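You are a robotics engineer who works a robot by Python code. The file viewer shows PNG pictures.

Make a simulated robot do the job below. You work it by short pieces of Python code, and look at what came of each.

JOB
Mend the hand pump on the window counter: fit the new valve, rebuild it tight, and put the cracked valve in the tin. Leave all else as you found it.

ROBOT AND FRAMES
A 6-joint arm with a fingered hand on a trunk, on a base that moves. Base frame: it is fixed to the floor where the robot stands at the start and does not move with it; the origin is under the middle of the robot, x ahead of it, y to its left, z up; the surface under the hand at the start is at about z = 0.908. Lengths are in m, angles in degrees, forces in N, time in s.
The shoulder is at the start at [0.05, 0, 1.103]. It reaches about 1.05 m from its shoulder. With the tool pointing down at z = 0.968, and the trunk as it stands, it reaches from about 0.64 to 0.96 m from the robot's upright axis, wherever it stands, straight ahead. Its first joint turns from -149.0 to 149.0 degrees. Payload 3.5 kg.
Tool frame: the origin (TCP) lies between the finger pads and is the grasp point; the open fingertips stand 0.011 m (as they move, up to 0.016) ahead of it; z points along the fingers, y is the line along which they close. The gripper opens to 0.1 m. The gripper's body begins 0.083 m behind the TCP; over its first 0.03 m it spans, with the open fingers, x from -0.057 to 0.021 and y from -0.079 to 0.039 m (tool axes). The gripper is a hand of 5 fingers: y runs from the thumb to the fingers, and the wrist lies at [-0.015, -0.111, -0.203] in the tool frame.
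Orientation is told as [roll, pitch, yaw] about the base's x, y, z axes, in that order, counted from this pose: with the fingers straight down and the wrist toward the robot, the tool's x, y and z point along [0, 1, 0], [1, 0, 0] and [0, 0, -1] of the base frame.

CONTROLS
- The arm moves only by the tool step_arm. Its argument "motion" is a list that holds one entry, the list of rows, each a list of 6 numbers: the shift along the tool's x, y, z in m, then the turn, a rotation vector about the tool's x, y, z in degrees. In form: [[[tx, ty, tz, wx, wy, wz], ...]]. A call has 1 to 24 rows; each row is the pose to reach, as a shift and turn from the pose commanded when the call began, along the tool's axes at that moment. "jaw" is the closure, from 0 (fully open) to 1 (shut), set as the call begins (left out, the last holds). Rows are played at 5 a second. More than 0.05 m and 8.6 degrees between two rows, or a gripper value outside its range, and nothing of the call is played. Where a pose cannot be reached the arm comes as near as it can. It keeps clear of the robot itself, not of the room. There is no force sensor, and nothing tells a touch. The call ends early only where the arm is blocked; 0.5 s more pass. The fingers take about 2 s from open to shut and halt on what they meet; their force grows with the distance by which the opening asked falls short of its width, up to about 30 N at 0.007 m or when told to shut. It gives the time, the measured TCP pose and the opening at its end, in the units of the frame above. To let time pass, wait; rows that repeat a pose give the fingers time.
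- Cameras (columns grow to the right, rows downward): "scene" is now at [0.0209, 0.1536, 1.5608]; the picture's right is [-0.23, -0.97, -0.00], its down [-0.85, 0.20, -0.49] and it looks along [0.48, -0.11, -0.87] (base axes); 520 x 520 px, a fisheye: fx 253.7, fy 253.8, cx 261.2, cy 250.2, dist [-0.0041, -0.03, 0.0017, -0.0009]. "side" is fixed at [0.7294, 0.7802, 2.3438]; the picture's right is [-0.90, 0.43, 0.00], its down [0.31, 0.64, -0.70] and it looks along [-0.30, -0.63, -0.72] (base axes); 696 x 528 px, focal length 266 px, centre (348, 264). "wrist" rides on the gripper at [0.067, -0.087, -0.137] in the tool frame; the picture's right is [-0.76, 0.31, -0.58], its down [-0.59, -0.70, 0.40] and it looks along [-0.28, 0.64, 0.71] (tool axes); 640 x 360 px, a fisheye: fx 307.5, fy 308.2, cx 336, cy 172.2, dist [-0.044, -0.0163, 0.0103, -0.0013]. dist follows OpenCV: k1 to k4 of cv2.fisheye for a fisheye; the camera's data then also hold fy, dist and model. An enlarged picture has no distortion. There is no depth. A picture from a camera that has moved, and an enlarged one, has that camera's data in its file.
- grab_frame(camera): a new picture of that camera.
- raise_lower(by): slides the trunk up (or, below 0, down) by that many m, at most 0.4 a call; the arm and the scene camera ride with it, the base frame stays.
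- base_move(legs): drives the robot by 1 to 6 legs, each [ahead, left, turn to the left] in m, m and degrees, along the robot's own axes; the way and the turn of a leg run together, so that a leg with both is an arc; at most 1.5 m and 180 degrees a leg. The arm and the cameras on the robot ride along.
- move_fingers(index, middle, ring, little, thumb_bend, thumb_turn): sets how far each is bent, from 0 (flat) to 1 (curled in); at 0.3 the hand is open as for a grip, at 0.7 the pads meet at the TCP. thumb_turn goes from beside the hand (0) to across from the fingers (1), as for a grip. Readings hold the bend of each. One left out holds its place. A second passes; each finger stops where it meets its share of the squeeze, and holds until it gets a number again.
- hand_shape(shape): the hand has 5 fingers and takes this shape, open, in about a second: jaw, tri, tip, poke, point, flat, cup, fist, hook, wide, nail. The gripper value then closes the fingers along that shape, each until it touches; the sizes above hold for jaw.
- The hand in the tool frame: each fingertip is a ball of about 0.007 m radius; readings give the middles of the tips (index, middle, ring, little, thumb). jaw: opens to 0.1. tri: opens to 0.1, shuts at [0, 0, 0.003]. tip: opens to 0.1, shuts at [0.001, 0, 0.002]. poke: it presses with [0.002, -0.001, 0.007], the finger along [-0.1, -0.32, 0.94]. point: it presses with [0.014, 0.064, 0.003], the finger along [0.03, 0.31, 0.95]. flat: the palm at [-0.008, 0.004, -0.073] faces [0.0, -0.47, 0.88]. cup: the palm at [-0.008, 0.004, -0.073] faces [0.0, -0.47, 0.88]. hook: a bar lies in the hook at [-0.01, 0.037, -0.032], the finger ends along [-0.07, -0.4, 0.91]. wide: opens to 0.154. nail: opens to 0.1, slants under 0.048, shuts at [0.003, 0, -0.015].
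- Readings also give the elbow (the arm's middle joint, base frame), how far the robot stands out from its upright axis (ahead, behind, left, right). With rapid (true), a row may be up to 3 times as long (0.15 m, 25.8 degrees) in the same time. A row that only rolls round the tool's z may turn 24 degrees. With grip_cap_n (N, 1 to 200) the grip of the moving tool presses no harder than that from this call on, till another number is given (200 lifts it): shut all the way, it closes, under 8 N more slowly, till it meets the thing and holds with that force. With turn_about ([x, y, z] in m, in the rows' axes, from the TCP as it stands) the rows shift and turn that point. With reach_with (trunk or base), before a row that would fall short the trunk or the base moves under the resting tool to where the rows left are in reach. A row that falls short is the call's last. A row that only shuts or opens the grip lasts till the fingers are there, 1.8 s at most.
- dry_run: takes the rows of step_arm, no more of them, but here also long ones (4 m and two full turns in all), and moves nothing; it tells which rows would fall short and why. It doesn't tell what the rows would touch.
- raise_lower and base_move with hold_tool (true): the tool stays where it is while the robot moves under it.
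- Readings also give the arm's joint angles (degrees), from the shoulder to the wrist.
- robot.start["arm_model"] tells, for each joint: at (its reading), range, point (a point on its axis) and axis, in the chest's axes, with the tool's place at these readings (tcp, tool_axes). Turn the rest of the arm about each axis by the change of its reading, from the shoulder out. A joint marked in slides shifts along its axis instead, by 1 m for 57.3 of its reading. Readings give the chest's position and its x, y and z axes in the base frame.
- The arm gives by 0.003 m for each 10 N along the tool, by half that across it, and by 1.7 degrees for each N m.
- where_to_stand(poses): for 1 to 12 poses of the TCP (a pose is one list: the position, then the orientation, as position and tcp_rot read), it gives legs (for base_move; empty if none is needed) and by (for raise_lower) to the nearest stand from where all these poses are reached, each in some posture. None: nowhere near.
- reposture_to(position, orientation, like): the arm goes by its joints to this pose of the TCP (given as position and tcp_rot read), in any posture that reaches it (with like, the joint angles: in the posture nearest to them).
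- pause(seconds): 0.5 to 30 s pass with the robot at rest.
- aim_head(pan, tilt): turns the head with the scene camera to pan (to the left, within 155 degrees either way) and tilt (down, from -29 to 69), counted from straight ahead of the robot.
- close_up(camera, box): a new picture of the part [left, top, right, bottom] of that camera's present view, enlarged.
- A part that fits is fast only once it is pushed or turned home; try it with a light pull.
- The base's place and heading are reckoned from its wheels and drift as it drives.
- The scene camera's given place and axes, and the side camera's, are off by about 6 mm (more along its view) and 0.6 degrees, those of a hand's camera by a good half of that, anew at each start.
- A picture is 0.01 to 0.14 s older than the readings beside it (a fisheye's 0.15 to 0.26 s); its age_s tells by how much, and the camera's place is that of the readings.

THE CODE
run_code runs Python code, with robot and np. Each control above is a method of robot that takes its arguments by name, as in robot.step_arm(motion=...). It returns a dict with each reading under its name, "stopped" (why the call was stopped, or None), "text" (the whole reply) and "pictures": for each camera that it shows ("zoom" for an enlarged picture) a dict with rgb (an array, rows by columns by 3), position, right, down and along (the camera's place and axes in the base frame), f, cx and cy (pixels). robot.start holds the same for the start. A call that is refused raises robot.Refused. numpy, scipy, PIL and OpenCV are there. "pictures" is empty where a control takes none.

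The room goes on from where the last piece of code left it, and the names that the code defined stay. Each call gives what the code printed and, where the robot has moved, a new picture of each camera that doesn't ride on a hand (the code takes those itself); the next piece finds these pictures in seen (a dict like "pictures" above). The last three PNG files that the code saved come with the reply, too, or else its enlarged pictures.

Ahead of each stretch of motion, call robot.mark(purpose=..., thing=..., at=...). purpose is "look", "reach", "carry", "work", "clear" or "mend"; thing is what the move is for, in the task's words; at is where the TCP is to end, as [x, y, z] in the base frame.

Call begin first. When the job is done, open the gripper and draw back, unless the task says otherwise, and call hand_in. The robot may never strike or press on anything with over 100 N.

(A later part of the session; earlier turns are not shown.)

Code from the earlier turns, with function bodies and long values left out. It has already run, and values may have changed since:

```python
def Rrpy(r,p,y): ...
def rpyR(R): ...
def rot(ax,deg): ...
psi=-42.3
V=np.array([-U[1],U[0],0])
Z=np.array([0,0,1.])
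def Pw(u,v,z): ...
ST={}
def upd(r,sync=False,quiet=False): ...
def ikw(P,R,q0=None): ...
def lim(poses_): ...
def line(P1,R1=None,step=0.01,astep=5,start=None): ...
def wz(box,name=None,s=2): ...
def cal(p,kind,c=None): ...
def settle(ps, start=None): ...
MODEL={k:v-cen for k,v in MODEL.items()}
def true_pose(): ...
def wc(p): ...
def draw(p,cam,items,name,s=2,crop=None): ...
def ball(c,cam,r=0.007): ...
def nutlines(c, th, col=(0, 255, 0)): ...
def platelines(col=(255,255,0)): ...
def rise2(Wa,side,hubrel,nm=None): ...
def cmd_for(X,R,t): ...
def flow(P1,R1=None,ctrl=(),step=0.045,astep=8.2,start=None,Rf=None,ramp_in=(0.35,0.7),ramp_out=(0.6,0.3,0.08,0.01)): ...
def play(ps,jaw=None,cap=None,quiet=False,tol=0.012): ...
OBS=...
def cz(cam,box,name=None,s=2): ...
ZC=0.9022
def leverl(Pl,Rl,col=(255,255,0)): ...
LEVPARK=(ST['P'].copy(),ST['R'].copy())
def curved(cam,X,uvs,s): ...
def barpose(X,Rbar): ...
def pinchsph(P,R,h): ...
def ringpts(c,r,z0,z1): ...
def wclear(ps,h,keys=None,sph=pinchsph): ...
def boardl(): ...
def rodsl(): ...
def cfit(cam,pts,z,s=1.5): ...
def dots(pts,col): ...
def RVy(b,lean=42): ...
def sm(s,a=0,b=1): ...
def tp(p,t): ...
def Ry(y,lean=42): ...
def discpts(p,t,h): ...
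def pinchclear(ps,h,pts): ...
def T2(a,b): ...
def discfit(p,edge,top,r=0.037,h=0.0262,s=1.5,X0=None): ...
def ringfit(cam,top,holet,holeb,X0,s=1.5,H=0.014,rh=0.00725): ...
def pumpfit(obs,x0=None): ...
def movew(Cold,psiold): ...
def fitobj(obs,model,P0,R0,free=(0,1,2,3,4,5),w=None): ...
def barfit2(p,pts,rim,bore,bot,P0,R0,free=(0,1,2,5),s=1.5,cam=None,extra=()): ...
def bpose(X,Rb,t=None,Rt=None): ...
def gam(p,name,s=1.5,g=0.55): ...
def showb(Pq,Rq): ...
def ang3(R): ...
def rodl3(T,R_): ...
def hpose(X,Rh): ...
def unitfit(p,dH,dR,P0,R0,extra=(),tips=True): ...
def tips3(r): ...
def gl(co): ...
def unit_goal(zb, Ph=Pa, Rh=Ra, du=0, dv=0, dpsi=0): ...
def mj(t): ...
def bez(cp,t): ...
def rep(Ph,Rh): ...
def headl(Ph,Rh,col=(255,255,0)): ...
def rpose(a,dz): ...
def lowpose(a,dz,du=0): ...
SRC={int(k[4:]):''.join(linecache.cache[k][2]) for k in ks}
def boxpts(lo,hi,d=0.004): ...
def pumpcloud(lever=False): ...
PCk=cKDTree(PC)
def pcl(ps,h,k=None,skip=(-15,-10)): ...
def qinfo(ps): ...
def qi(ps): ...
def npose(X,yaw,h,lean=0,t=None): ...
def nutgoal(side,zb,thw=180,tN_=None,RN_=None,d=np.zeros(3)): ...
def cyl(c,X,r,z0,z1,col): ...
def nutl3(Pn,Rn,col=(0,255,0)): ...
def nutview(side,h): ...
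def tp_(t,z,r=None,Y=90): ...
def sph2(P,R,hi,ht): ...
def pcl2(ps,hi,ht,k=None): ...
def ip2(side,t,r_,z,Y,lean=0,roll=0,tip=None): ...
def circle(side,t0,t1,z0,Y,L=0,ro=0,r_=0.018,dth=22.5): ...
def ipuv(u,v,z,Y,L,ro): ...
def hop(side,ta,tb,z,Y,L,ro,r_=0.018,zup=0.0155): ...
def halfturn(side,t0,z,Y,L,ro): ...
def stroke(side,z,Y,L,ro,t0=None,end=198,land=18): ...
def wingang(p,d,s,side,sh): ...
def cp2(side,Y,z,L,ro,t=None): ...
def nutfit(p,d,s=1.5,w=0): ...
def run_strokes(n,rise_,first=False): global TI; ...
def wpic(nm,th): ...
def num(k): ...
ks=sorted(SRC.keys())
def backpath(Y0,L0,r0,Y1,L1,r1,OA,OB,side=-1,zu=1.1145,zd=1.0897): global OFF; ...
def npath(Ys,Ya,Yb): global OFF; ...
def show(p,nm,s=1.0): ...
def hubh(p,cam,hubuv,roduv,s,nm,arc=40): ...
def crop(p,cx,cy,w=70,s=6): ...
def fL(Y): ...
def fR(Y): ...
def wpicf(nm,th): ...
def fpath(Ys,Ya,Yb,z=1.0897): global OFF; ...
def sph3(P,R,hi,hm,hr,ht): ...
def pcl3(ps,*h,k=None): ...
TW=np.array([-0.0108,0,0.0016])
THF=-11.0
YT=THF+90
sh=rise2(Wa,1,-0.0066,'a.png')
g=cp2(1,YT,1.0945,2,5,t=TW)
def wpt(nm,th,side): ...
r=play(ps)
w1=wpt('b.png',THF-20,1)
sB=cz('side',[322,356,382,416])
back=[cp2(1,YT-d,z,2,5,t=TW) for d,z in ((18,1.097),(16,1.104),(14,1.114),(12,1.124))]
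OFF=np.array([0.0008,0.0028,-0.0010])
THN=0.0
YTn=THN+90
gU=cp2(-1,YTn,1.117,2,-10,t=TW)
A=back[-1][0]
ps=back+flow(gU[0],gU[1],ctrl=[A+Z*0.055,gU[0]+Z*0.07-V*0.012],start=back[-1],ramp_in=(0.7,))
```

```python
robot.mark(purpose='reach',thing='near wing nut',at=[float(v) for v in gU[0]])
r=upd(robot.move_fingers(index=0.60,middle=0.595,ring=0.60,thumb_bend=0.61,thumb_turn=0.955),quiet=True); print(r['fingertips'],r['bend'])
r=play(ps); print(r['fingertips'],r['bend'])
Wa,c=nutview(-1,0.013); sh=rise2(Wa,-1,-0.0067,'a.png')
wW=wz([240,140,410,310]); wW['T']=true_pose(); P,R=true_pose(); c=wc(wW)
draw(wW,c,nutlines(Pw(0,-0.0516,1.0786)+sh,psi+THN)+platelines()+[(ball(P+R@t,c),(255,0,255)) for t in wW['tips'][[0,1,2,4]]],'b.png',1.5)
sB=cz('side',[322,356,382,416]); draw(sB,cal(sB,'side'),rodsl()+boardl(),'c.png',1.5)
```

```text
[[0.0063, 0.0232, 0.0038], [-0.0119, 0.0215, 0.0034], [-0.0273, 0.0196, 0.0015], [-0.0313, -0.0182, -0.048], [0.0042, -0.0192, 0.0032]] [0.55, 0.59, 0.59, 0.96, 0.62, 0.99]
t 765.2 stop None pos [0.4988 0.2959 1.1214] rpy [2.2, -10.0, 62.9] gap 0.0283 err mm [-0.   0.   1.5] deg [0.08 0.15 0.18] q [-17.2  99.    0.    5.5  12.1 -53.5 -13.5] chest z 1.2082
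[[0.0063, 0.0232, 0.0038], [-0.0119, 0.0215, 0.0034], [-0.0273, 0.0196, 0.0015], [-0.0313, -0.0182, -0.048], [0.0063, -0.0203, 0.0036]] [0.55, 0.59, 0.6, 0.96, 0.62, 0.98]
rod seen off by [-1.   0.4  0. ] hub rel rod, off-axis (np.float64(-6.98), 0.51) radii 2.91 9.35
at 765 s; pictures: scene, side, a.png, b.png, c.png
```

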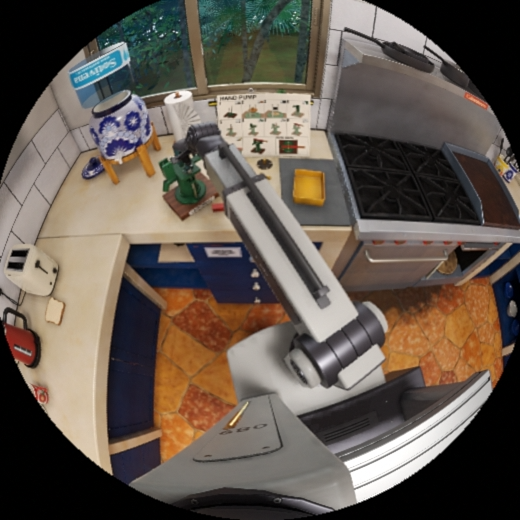

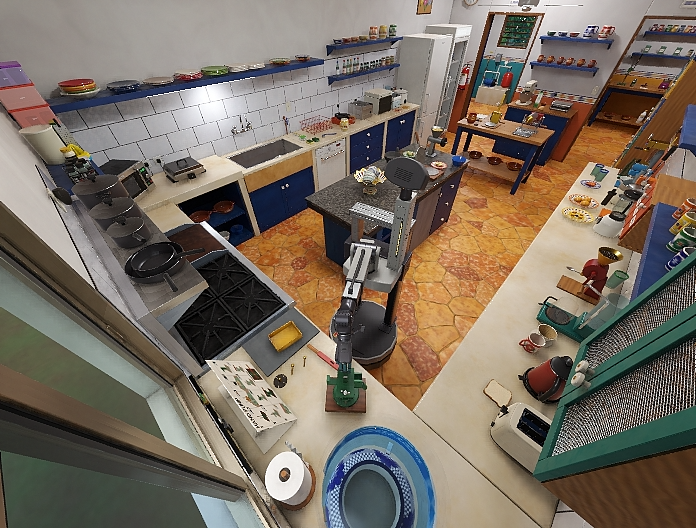

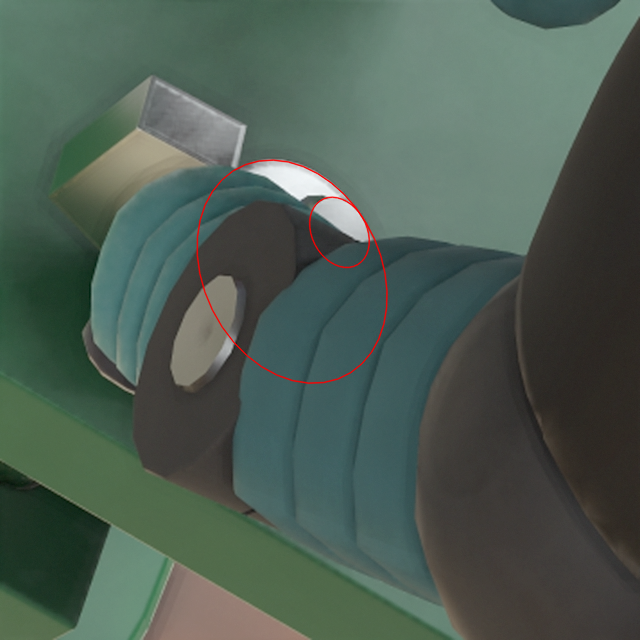

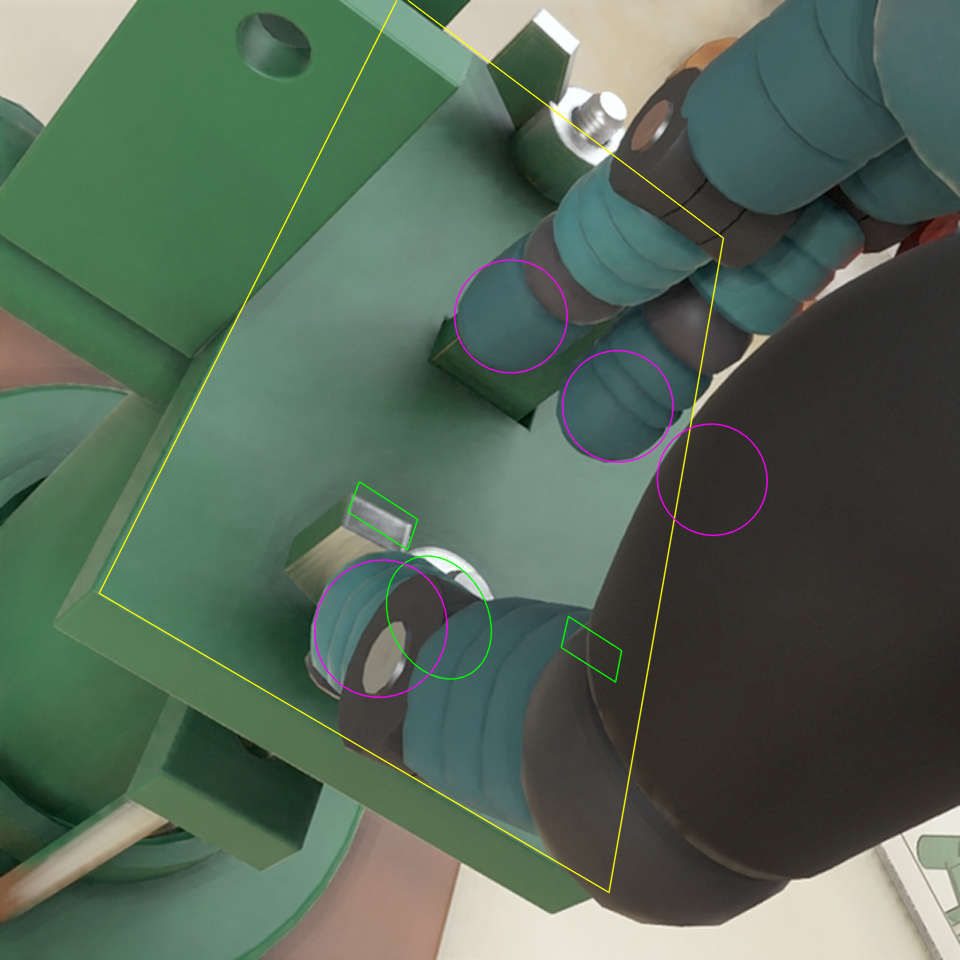

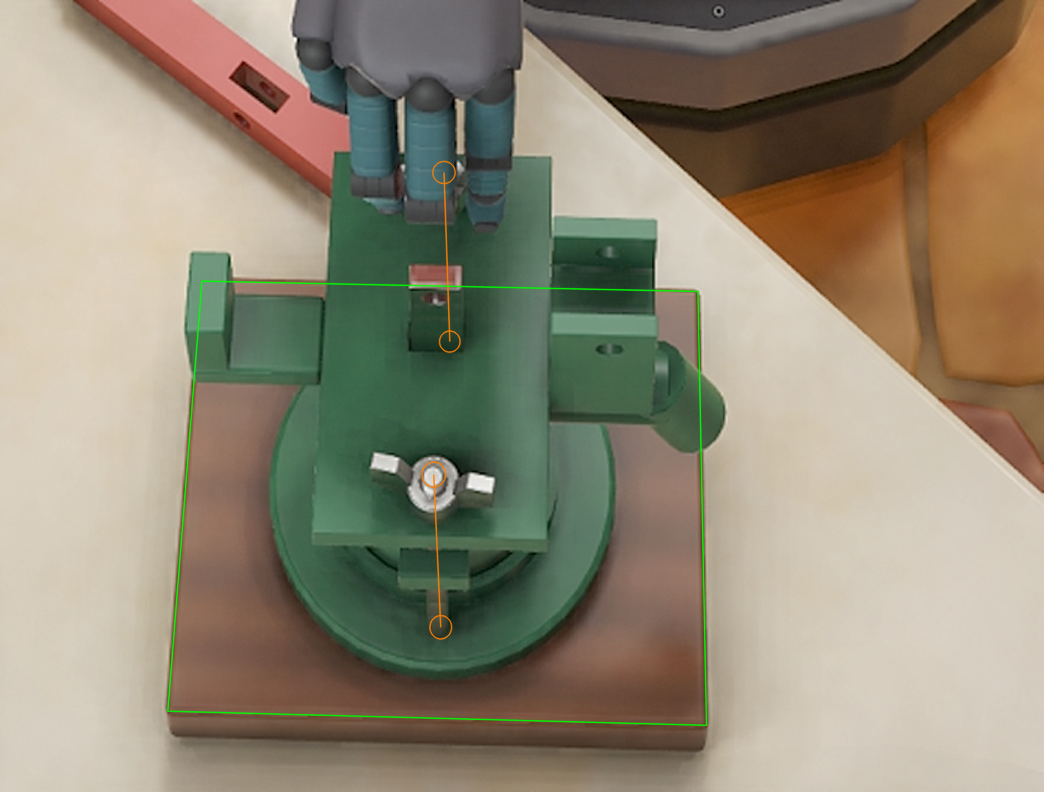

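```python
YTn=92
g=cp2(-1,YTn,1.0945,2,-10,t=TW)
ps=settle(line(*g,step=0.008))
robot.mark(purpose='work',thing='near wing nut',at=[float(v) for v in g[0]])
r=play(ps,quiet=True)
r=upd(robot.move_fingers(ring=0.71,thumb_bend=0.715,thumb_turn=0.955)); print(r['fingertips'],r['bend'])
w0=wpt('a.png',2,-1)
ps=[cp2(-1,YTn-d,1.0945,2,-10,t=TW) for d in (1.5,5,9.5,14,18.5,21.3,22,22)]
r=play(ps); print(r['fingertips'],r['bend'])
w1=wpt('b.png',-20,-1)
sB=cz('side',[322,356,382,416]); draw(sB,cal(sB,'side'),rodsl()+boardl(),'c.png',1.5)
```

```text
t 767.6 stop None pos [0.4973 0.2962 1.0986] rpy [2.0, -9.7, 65.0] gap 0.0163 err mm [-1.4  0.6  1.2] deg [-0.28  0.1   0.25] q [-16.9  96.9   0.    5.4  14.4 -52.  -17. ] chest z 1.2082
[[0.0063, 0.0232, 0.0038], [-0.0119, 0.0215, 0.0034], [-0.0283, 0.01, 0.0005], [-0.0313, -0.0182, -0.048], [0.0058, -0.0082, 0.0027]] [0.55, 0.59, 0.68, 0.96, 0.72, 0.99]
t 769.3 stop None pos [0.5013 0.2998 1.0977] rpy [1.9, -10.1, 43.5] gap 0.0175 err mm [0.3 0.9 0.3] deg [-0.02 -0.17  0.73] q [-22.3  96.8   0.    5.2 -10.7 -50.8  17.2] chest z 1.2082
[[0.0063, 0.0232, 0.0038], [-0.0119, 0.0215, 0.0034], [-0.0285, 0.0102, 0.0015], [-0.0313, -0.0182, -0.048], [0.0077, -0.0092, 0.0025]] [0.55, 0.59, 0.66, 0.96, 0.68, 0.97]
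at 769 s; pictures: scene, side, a.png, b.png, c.png
```

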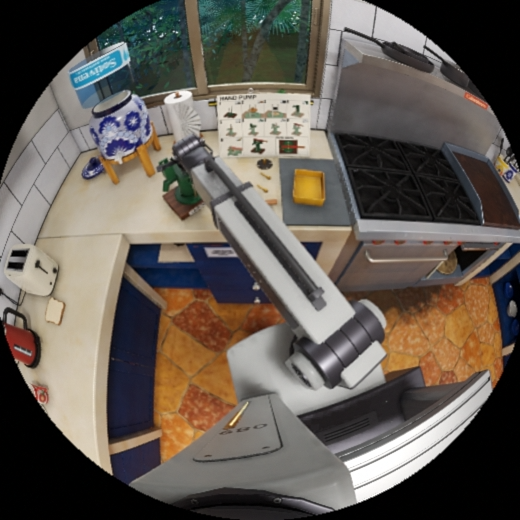

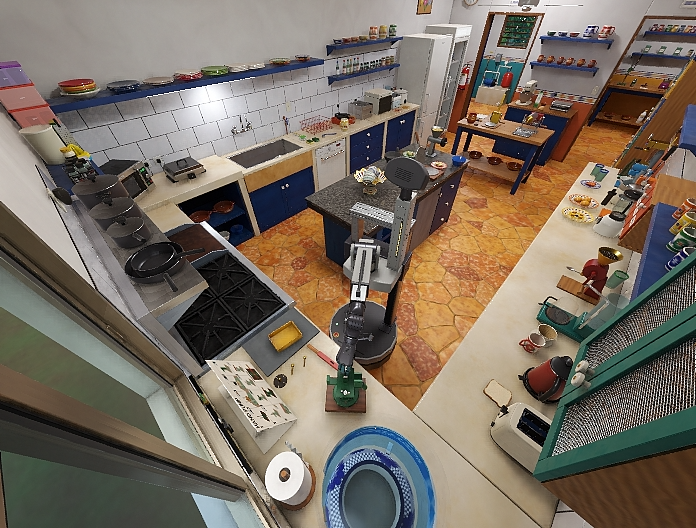

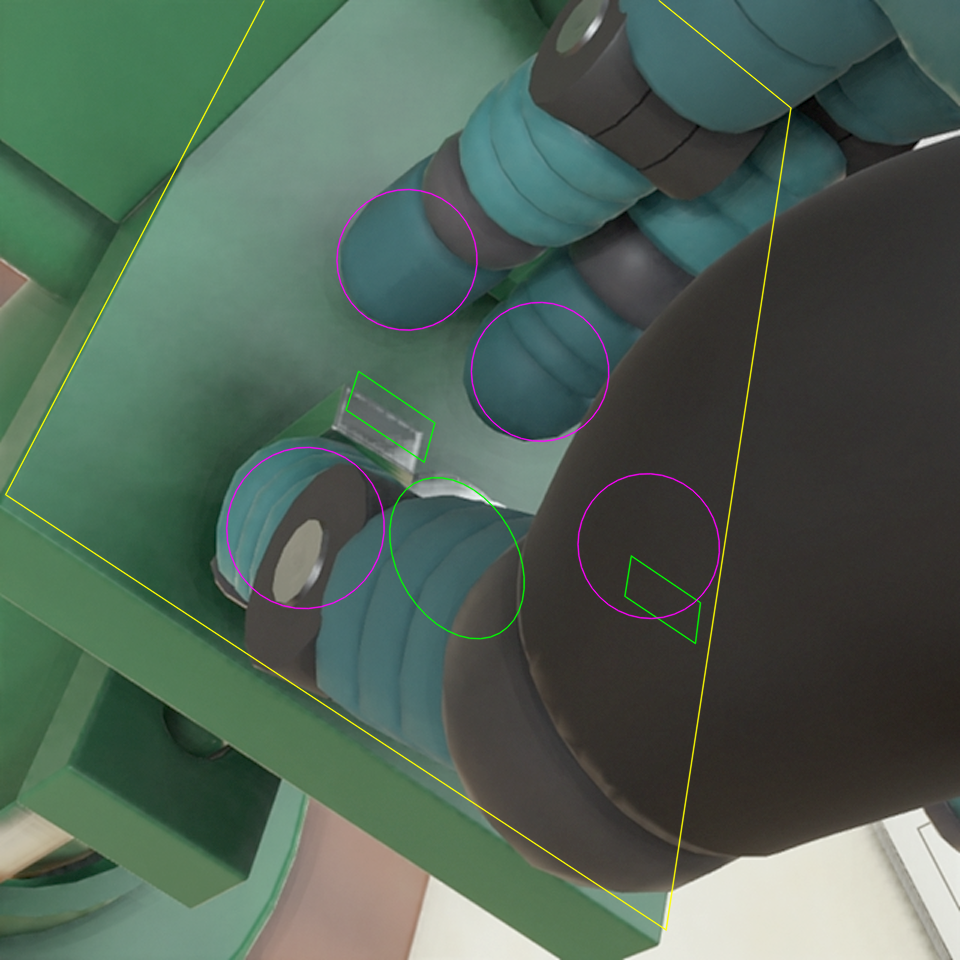

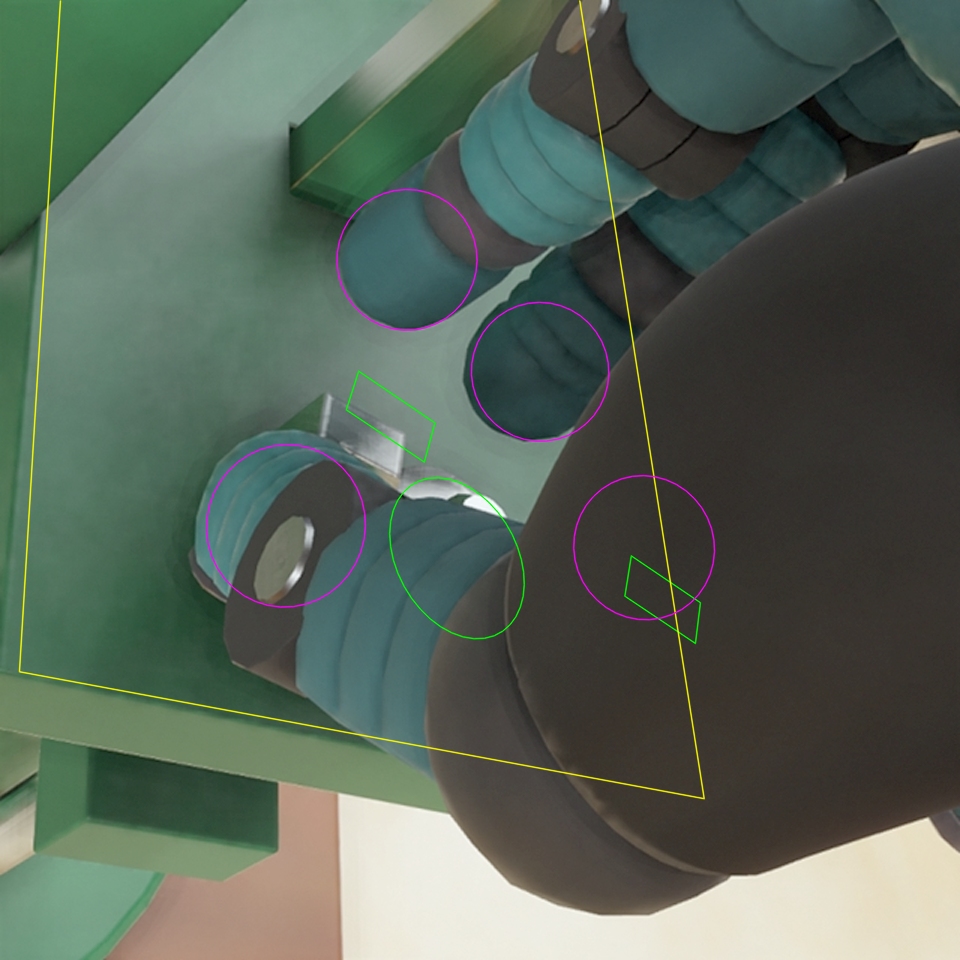

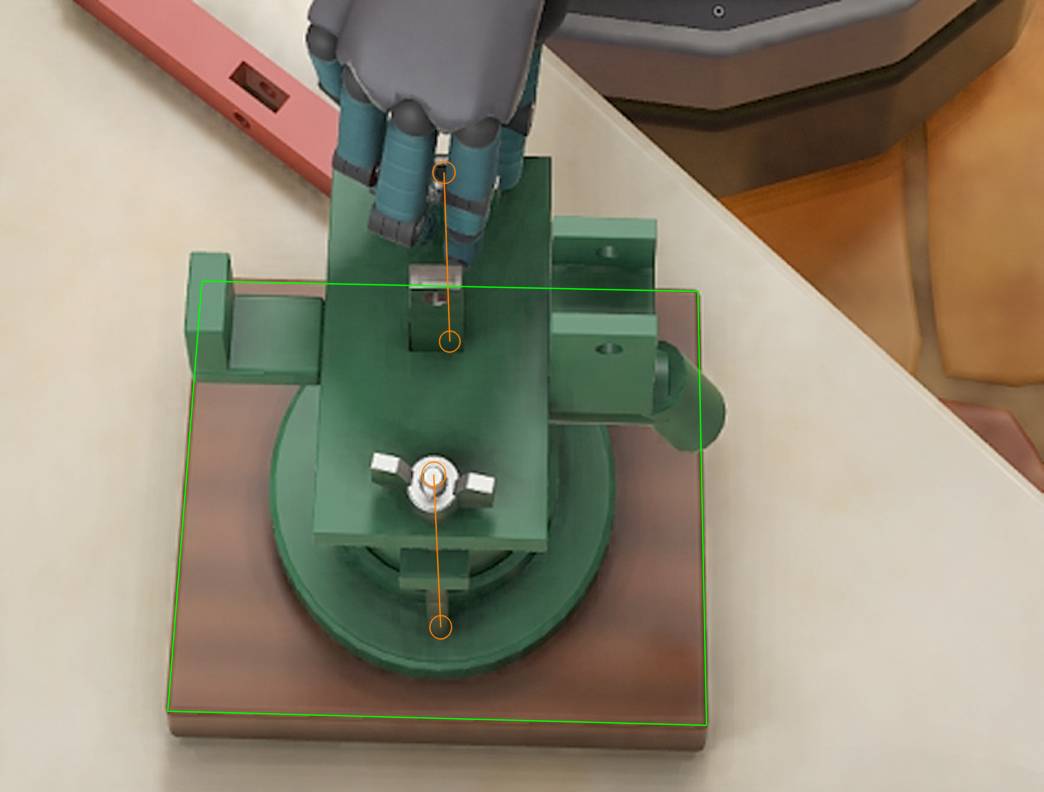

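```python
wingang(w1,{'aor':(328,394),'air':(404,434),'aol':(321,433),'ail':(400,473)},1.5,-1,np.zeros(3))
OFF=OFF+np.array([0.0005,-0.0008,0])
ps=[cp2(-1,70-d,1.0945,2,-10,t=TW) for d in (1.5,5,10,15,20,23.2,24,24)]
print(qi(ps),pcl3(ps,0.023,0.022,0.012,0.010))
robot.mark(purpose='work',thing='near wing nut',at=[float(v) for v in ps[-1][0]])
r=play(ps); print(r['fingertips'],r['bend'])
w1=wpt('b.png',-42,-1)
sB=cz('side',[322,356,382,416]); draw(sB,cal(sB,'side'),rodsl()+boardl(),'c.png',1.5)
```

```text
wing 168.2 shift [-3.4 -1.1] rms 2.5
ok q4 7 j6 -62 j7 20..51 (7, 2, 2)
t 771.2 stop None pos [0.5023 0.3026 1.0985] rpy [2.3, -9.8, 19.7] gap 0.0207 err mm [-2.   0.5  1.1] deg [0.19 0.27 1.  ] q [-27.7  96.7   0.    6.6 -32.2 -61.7  49.7] chest z 1.2082
[[0.0063, 0.0232, 0.0038], [-0.0119, 0.0215, 0.0034], [-0.0282, 0.0156, 0.0032], [-0.0313, -0.0182, -0.048], [0.0056, -0.0127, 0.0024]] [0.55, 0.59, 0.63, 0.96, 0.67, 0.98]
at 771 s; pictures: scene, side, b.png, c.png
```

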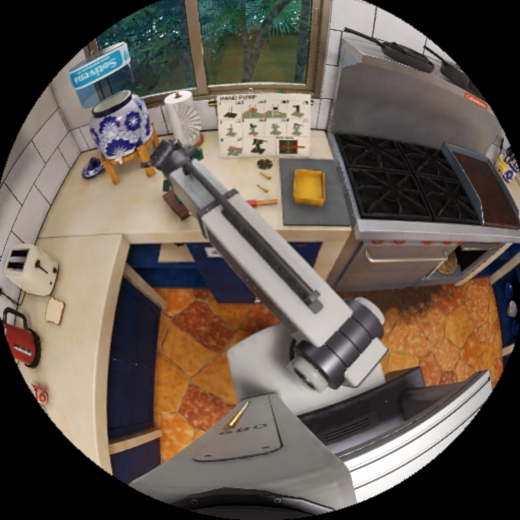

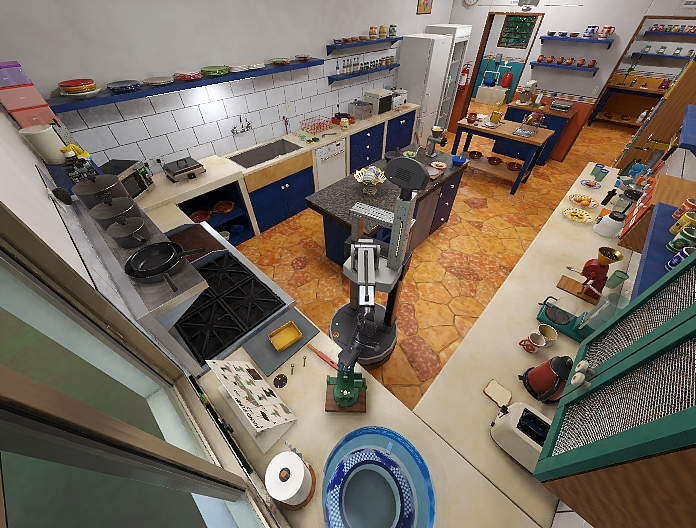

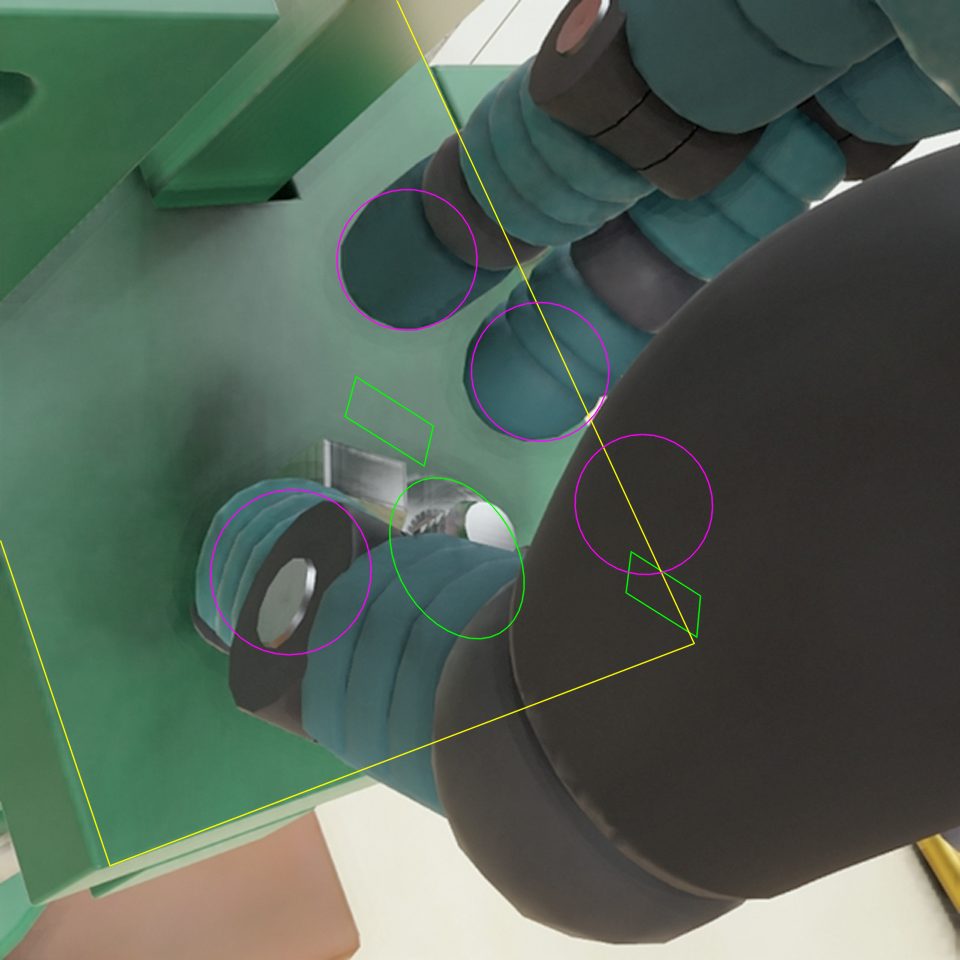

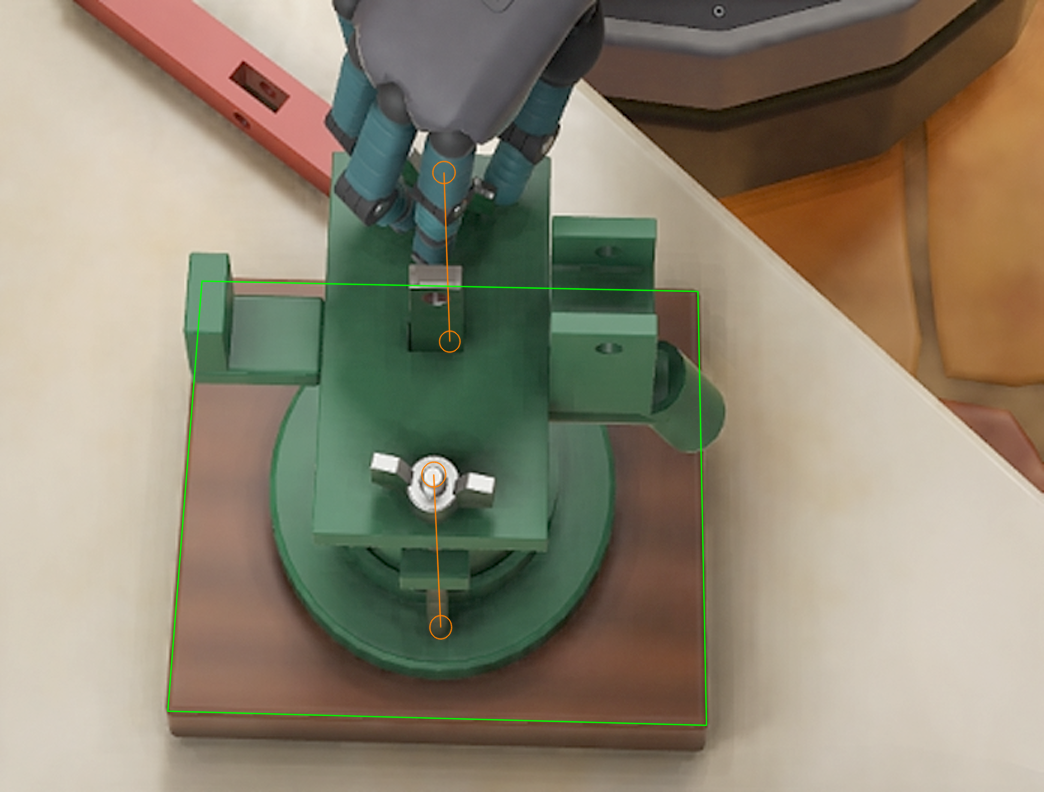

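```python
wingang(w1,{'aor':(324,440),'air':(406,461),'aol':(324,486),'ail':(406,506)},1.5,-1,np.zeros(3))
print(LEVPARK, rpyR(LEVPARK[1]))
hits=[k for k in ks if 'lever' in SRC[k] and 'robot.mark' in SRC[k]]; print(hits)
for k in [k for k in ks if 'LEVPARK' in SRC[k]][:1]:
    for j in range(k-7,k+2): print('-----',j); print(SRC[j][:1600])
```

```text
wing 156.4 shift [-3.4 -0.1] rms 1.9
(array([0.5056, 0.2064, 0.9209]), array([[-0.5  ,  0.866,  0.   ],
       [ 0.866,  0.5  ,  0.   ],
       [ 0.   ,  0.   , -1.   ]])) [ 0.  0. 30.]
[112, 137, 138, 141, 144, 148, 151, 154, 160, 163]
----- 156
for n in ['upd','true_pose','cmd_for','levR','line','flow','jflow','jpath','chain','settle','lim','ikw','clear','RP','Pw','uvz','Rrpy','relocate','cz','cus','wr','wz','cal','wc','draw']:
    try: print(inspect.getsource(globals()[n]))
    except Exception as e: print(n,e)
a=cus('side',[240,300,440,460],'a.png',1) if False else None
----- 157
ps_=cz('side',[250,310,420,439],'a.png',1.5)
pc_=cz('scene',[110,70,350,310],'b.png',1.5)
pw_=wr('c.png',1.5)
print(tp)
----- 158
tp=np.array([0.0046,0.0038,0.0042])
d_=np.array([np.cos(np.radians(110)),np.sin(np.radians(110)),0])
TIPXY=np.array([0.597,-0.018,ZC])
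----- 159
AZ=116
d_=np.array([np.cos(np.radians(AZ)),np.sin(np.radians(AZ)),0])
TIPXY=np.array([0.628,-0.004,ZC])
----- 160
AZ=120
d_=np.array([np.cos(np.radians(AZ)),np.sin(np.radians(AZ)),0])
TIPXY=np.array([0.632,-0.004,ZC])
P1,R1=levdown(0,24,0.008)
ps1=flow(P1,R1,ctrl=[(ST['P']+P1)/2+[0.02,0,0.02],P1+[0,0.02,0.04]],step=0.028,astep=5,ramp_in=(0.2,0.45,0.75),ramp_out=(0.8,0.6,0.4,0.2,0.07))
ps2=[levdown(th,max(24-th*0.9,0),h=0.004*(1-th/90)) for th in (2,6,12,19,26,33,40,47,54,61,68,74,80,84,87,89,89.8)]
print(lim(ps1+ps2)); clear(ps2)
robot.mark(purpose='carry',thing='pump lever',at=ps2[-1][0].round(3).tolist())
play(ps1); print(ST['r']['fingertips'])
a=wr('c.png',1.5); b=cz('side',[270,320,370,410],'a.png',1.5); c=cz('scene',[170,110,320,260],'b.png',1.5)
----- 161
ps2=[levdown(th,max(24-th*0.9,0),h=0.002*(1-th/90)) for th in (1.5,5,10,16,23,30,37,44,51,58,65,72,78,83,86.5,88.5,89.3)]
play(ps2); print(ST['r']['fingertips'])
a=wr('c.png',1.5); b=cz('side',[290,330,370,400],'a.png',1.5); c=cz('scene',[170,140,300,250],'b.png',1.5)
----- 162
print(inspect.getsource(handsph)); print(inspect.getsource(fing)); print({k:np.round(v,4).tolist() for k,v in MODEL.items()})
a=cz('scene',[216,110,266,160],'a.png',1.8)
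b=cz('side',[328,360,366,392],'b.png',1.5)
----- 163
robot.mark(purpose='clear',thing='pump lever',at=(ST['P']+[0,0,0.08]).round(3).tolist())
r=upd(robot.move_fingers(index=0.53,thumb_bend=0.58)); fing()
LEVPARK=(ST['P'].copy(),ST['R'].copy())
Rp=Rrpy(0,0,psi+90)
TR=np.array([0.0045,0.0,0.003])
Pp,_=cmd_for(Pw(0.001,0.001,1.1268+0.032),Rp,TR)
ps=flow(Pp,Rp,ctrl=[ST['P']+[-0.005,-0.02,0.2],Pw(0.02,-0.11,1.23),Pp+[0,0,0.04]],step=0.04)
print(len(ps),lim(ps)); o=clear(ps)
if min(v[0] for k,v in o.items() if k!='counter')>0.008:
    robot.mark(purpose='reach',thing='piston rod',at=Pp.round(3).tolist())
    play(ps); fing()
    a=wr('c.png',1.5); wA=wz([215,130,405,320],'a.png',1.5); b=cz('side',[290,330,370,400],'b.png',1.5)
----- 164
print(inspect.getsource(fitpose)); print(inspect.getsource(onz)); print(inspect.getsource(onplane)); print(inspect.getsource(ray)); print(inspect.getsource(fit6)); print(inspect.getsource(partfit))
d={'rodf':(459,321),'rodn':(173,884),'pl_pf':(277,187),'pl_hf':(585,405),'fk_pf':(71,96),'fk_pfi':(42,132),'fk_hf':(283,243),'fk_hfi':(262,281),'fk_hni':(165,430),'fk_hn':(138,472)}
relocate(wA,d,s=1.5)
cam=wc(wA)
for uv in [(411,458),(388,498),(502,523)]: print((uvz(onz(ray(cam,uv,1.5),1.135))*1000).round(1))
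for uv in [(459,321),(173,884)]: print((uvz(onz(ray(cam,uv,1.5),1.0984))*1000).round(1))
for uv in [(258,531),(230,580),(326,640)]: print('slot',(uvz(onz(ray(cam,uv,1.5),1.0798))*1000).round(1))
at 771 s; pictures: none, as the robot has not moved
```

```python
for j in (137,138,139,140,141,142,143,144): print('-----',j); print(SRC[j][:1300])
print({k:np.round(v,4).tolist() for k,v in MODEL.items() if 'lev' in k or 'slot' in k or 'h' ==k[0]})
sL=cz('side',[296,335,352,380],'a.png',1.5); cL=cz('scene',[195,175,290,230],'b.png',1.5)
```

```text
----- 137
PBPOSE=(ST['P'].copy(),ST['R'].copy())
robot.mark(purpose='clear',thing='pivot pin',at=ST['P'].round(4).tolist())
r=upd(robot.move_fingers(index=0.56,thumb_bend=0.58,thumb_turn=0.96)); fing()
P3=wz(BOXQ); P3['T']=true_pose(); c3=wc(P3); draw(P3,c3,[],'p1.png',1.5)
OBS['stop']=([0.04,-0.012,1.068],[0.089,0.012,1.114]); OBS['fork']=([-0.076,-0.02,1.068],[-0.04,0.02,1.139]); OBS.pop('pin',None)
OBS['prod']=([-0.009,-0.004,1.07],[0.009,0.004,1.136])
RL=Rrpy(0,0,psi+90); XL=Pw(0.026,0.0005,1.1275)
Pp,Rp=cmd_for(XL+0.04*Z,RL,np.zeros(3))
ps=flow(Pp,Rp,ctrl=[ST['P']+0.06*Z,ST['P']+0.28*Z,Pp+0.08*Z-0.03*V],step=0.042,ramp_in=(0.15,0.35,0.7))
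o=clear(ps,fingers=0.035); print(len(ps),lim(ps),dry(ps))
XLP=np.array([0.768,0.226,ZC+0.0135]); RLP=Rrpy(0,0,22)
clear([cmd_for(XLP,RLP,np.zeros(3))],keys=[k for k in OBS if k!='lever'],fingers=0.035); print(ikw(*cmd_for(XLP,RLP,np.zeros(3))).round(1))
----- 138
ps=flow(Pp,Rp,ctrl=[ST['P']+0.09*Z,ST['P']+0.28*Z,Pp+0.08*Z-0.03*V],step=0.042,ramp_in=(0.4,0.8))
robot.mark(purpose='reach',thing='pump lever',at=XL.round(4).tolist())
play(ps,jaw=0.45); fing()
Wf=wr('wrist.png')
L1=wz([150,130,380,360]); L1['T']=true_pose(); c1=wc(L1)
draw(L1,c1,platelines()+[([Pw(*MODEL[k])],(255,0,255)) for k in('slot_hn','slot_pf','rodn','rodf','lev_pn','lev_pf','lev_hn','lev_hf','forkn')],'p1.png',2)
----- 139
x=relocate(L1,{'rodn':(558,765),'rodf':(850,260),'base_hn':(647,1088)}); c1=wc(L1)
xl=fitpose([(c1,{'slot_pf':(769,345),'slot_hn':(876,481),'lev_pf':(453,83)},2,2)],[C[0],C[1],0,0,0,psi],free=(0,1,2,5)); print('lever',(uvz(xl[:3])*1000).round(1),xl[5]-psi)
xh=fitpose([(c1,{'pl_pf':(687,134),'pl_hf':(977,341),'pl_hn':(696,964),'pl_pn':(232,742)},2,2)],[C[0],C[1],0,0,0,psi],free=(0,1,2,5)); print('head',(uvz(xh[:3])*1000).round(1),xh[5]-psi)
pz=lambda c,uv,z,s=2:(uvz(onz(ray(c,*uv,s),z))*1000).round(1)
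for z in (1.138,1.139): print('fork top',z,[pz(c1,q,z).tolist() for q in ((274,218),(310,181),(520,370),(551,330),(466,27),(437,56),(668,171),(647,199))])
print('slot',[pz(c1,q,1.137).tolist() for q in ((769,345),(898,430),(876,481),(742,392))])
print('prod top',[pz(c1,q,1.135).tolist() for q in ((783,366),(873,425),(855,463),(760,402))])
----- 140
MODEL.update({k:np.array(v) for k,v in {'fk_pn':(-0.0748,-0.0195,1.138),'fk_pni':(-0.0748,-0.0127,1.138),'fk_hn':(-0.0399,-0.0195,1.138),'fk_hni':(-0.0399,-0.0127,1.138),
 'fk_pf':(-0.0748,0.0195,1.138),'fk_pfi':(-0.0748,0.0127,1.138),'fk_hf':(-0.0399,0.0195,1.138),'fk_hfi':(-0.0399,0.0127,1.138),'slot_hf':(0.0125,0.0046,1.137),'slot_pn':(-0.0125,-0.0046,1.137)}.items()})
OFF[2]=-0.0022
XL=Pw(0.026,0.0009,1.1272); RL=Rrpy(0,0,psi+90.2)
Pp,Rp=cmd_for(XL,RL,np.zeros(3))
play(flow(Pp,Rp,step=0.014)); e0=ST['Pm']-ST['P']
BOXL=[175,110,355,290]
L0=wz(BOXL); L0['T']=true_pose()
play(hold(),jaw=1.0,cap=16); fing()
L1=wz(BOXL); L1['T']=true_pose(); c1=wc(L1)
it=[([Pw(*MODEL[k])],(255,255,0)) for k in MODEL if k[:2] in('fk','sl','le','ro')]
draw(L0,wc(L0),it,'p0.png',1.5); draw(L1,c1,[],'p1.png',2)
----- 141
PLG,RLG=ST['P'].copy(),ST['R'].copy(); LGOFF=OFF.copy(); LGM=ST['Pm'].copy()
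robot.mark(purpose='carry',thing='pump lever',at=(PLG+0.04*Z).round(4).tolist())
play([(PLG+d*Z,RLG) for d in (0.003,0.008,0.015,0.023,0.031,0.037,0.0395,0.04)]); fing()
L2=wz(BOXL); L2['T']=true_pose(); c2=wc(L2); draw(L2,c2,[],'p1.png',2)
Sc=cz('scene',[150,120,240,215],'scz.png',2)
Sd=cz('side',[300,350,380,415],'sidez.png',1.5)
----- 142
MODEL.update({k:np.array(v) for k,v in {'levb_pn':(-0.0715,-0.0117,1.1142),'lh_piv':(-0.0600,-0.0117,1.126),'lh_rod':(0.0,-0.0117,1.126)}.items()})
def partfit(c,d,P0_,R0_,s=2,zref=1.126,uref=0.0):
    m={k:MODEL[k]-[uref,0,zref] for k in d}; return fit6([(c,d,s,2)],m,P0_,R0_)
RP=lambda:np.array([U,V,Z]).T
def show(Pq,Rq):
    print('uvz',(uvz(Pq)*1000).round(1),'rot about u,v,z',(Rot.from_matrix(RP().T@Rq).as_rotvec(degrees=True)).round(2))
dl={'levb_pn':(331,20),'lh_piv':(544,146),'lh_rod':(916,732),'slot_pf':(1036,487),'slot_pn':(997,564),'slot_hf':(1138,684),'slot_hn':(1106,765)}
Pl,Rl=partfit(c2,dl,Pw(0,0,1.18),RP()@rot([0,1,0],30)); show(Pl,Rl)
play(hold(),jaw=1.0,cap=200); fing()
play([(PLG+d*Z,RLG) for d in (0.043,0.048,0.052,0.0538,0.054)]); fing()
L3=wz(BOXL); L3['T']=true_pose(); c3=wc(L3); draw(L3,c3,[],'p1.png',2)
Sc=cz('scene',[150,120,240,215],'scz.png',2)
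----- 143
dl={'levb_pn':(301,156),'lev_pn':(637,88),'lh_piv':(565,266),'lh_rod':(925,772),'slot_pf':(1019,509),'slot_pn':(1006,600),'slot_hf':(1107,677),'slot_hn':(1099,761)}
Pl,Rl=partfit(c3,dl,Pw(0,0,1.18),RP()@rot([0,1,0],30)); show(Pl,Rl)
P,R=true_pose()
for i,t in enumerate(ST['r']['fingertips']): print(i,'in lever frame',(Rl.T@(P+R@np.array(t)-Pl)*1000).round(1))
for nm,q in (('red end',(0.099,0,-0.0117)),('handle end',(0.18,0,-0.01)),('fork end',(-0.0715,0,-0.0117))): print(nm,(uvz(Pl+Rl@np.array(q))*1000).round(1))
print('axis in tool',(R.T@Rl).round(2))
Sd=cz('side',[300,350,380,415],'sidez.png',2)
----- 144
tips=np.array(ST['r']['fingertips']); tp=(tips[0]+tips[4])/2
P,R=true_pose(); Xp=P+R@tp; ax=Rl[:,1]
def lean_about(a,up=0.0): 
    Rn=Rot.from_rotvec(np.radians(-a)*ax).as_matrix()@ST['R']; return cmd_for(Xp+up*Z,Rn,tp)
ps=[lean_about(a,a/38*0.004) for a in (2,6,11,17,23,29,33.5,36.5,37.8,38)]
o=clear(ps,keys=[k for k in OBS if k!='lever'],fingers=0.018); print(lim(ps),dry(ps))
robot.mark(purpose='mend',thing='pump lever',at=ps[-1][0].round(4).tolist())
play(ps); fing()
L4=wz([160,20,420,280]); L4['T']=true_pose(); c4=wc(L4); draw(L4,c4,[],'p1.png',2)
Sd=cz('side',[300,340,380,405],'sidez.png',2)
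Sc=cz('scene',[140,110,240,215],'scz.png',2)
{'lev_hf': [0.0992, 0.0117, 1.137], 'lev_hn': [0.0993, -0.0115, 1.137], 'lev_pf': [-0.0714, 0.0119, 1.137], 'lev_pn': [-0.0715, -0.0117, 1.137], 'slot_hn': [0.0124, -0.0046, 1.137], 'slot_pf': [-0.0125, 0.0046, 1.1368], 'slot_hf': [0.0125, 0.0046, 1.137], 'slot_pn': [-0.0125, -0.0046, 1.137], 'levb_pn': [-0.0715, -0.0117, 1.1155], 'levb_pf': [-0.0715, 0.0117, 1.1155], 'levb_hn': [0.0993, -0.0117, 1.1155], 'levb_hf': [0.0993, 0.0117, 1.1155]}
at 771 s; pictures: a.png, b.png
```

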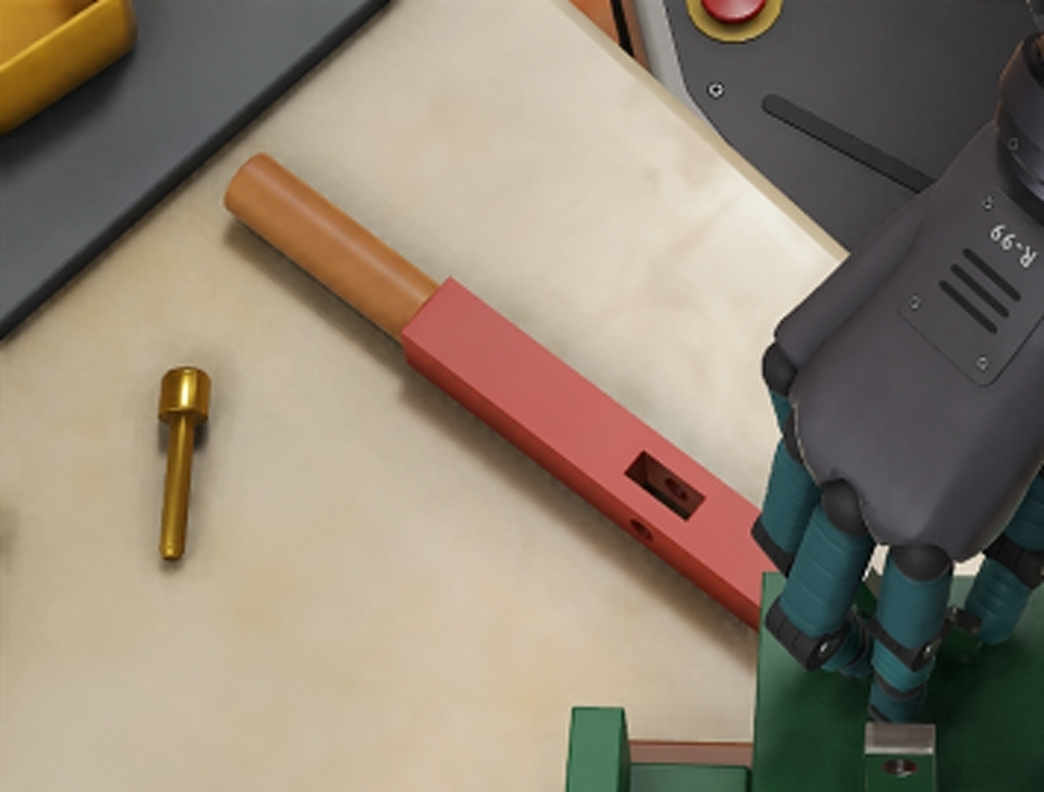

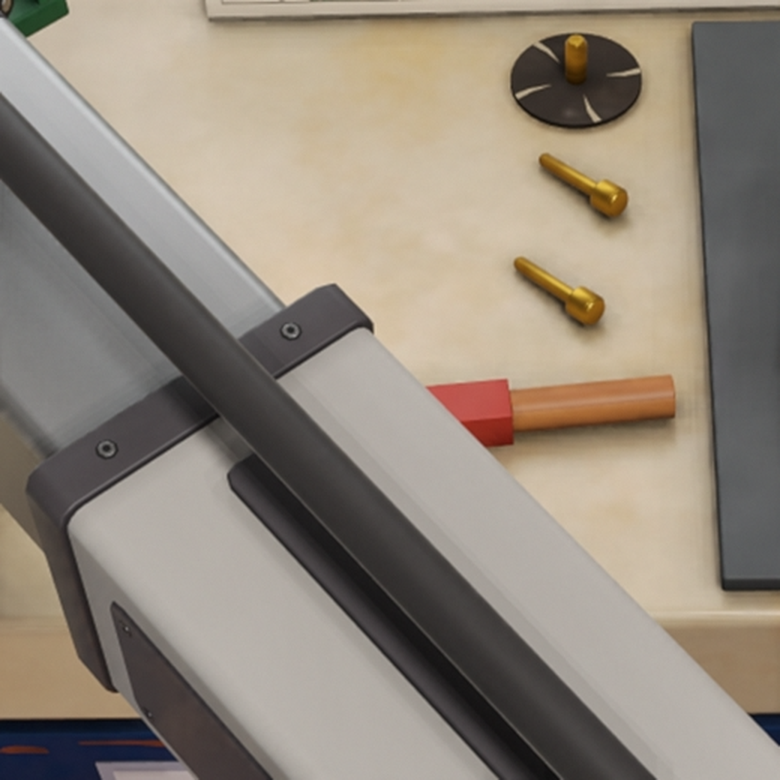

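```python
LM={k:MODEL[k]-np.array([0,0,1.1263]) for k in MODEL if k[:3] in('lev','slo')}
LM['lh_pn']=np.array([-0.06,-0.0117,0]);LM['lh_pf']=np.array([-0.06,0.0117,0]);LM['lh_rn']=np.array([0,-0.0117,0]);LM['lh_rf']=np.array([0,0.0117,0])
print(OBS.keys())
dS={'lev_hn':(451,277),'lev_hf':(401,337),'slot_hn':(644,450),'slot_hf':(624,474),'slot_pn':(706,497),'slot_pf':(688,521),'lh_rf':(639,529)}
PL0=np.array([0.533,0.156,ZC+0.0108]); RL0=rot(Z,-60)
PL,RL=fitobj([(cal(sL,'side'),dS,1.5)],LM,PL0,RL0,free=(0,1,5)); print(PL,np.degrees(np.arctan2(RL[1,0],RL[0,0])))
draw(cL,cal(cL,'scene'),leverl(PL,RL),'b.png',1.5)
azL=np.degrees(np.arctan2(RL[1,0],RL[0,0]))
TG=np.array([-0.001,0,0.003])
OFFsave=OFF.copy(); OFF=np.array([0.0003,0.0035,-0.0005])
for ro in (0,5,10):
    g=cmd_for(PL+RL@[0.048,0,0],Rrpy(0,0,azL+90)@rot([1,0,0],ro),TG); print(ro,lim([g]),ikw(*g,ST['q']).round(1))
    g=cmd_for(Pw(0.048,0,1.1263),Rrpy(0,0,psi+90)@rot([1,0,0],ro),TG); print(ro,ikw(*g,ST['q']).round(1))
OFF=OFFsave
```

```text
dict_keys(['rodn', 'rodf', 'board'])
rms 1.63 max 3.9
[0.534  0.1599 0.913 ] -62.26700882364207
0 ([], array([ -8.6,  79.8,   0. ,   1.4, -13.2, -44.6,  22.1]), array([ -8.6,  79.8,   0. ,   1.4, -13.2, -44.6,  22.1])) [ -8.6  79.8   0.    1.4 -13.2 -44.6  22.1]
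0 [-14.2 100.6   0.   11.2   9.4 -64.7 -15.4]
5 ([], array([ -8. ,  81.1,   0. ,   2.3, -10.2, -50.5,  19.4]), array([ -8. ,  81.1,   0. ,   2.3, -10.2, -50.5,  19.4])) [ -8.   81.1   0.    2.3 -10.2 -50.5  19.4]
5 [-14.6 101.    0.   12.3   7.8 -69.9 -14.3]
10 ([], array([ -7.5,  82.2,   0. ,   3.3,  -7.8, -56.2,  17.3]), array([ -7.5,  82.2,   0. ,   3.3,  -7.8, -56.2,  17.3])) [ -7.5  82.2   0.    3.3  -7.8 -56.2  17.3]
10 [-15.  101.3   0.   13.4   6.3 -75.  -13.6]
at 771 s; pictures: b.png
```

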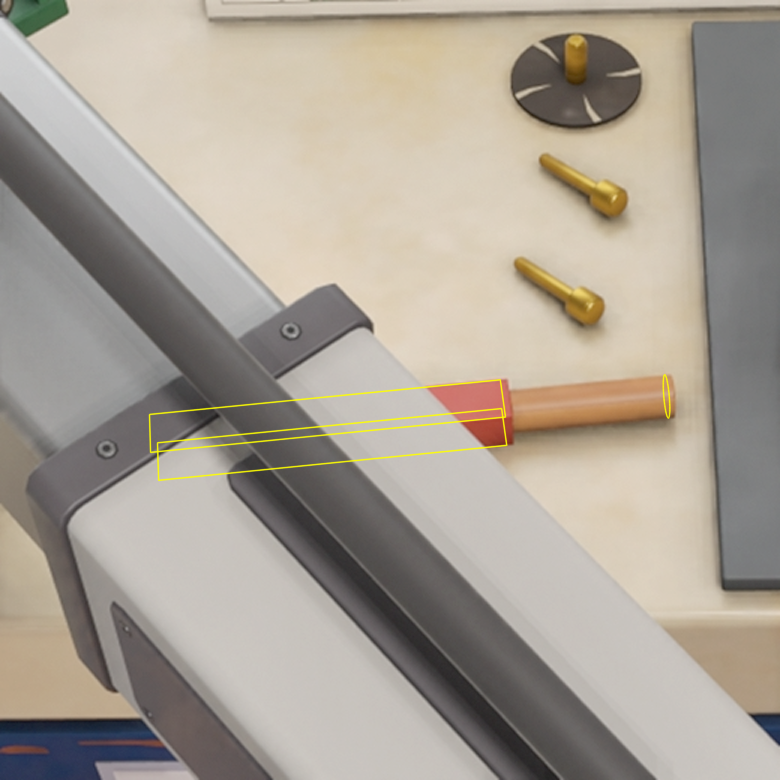

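```python
A,RA=ST['P'].copy(),ST['R'].copy()
up=[(A+Z*0.004,RA),(A+Z*0.013,RA),(A+Z*0.025-V*0.004,RA)]
OFF=np.array([0.0003,0.0035,-0.0005])
UG=0.048
def levgrip(h,PL_,RL_): 
    az=np.degrees(np.arctan2(RL_[1,0],RL_[0,0])); return cmd_for(PL_+RL_@[UG,0,0]+Z*h,Rrpy(0,0,az+90),TG)
gH=levgrip(0.040,PL,RL)
ps=up+flow(gH[0],gH[1],ctrl=[A+Z*0.05-V*0.03,np.r_[gH[0][:2],1.15],gH[0]+Z*0.07],start=up[-1],ramp_in=(0.6,),step=0.04)
print(len(ps),lim(ps),[pcl3([p_],0.024,0.023,0.022,0.022,k=PCk)[0] for p_ in ps[:5]],[pcl3([p_],0.04,0.04,0.04,0.04,k=PCk)[0] for p_ in ps[5:]])
robot.mark(purpose='reach',thing='pump lever',at=[float(v) for v in gH[0]])
r=upd(robot.move_fingers(ring=0.60,thumb_bend=0.61,thumb_turn=0.955),quiet=True); print(r['fingertips'],r['bend'])
r=play(ps[:5],quiet=True)
r=play(ps[5:],jaw=0.5,cap=200); print(r['fingertips'],r['bend'])
wL=wz([170,60,470,360]); wL['T']=true_pose(); P,R=true_pose(); c=wc(wL)
draw(wL,c,leverl(PL,RL)+[(ball(P+R@t,c),(255,0,255)) for t in wL['tips'][[0,1,4]]],'a.png',1.5)
sB=cz('side',[322,356,382,416]); draw(sB,cal(sB,'side'),rodsl()+boardl(),'c.png',1.5)
cB=cz('scene',[155,140,215,200]); gam(cB,'b.png',2,g=0.8)
```

```text
15 ([], array([-27.9,  84.3,   0. ,   0.7, -33.2, -65.4,  20.7]), array([ -8.6, 101.5,   0. ,   6.7, -12.3, -49. ,  50.7])) [7, 10, 15, 32, 47] [53, 68, 88, 105, 116, 121, 121, 122, 122, 122]
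[[0.0063, 0.0232, 0.0038], [-0.0119, 0.0215, 0.0034], [-0.0271, 0.0197, 0.0015], [-0.0313, -0.0182, -0.048], [0.0059, -0.0203, 0.0019]] [0.55, 0.59, 0.6, 0.96, 0.61, 0.98]
t 776.1 stop None pos [0.5552 0.1148 0.9557] rpy [0.1, 0.0, 27.9] gap 0.0476 err mm [-0.3  0.  -0.8] deg [0.09 0.05 0.17] q [ -8.7  84.1   0.    1.1 -12.2 -48.8  20.7] chest z 1.2097
[[0.009, 0.0326, 0.0041], [-0.0087, 0.0322, 0.0039], [-0.0245, -0.0158, -0.0403], [-0.0328, -0.0164, -0.049], [0.0003, -0.0332, 0.0029]] [0.5, 0.5, 0.93, 0.96, 0.51, 1.0]
at 776 s; pictures: scene, side, a.png, c.png, b.png
```

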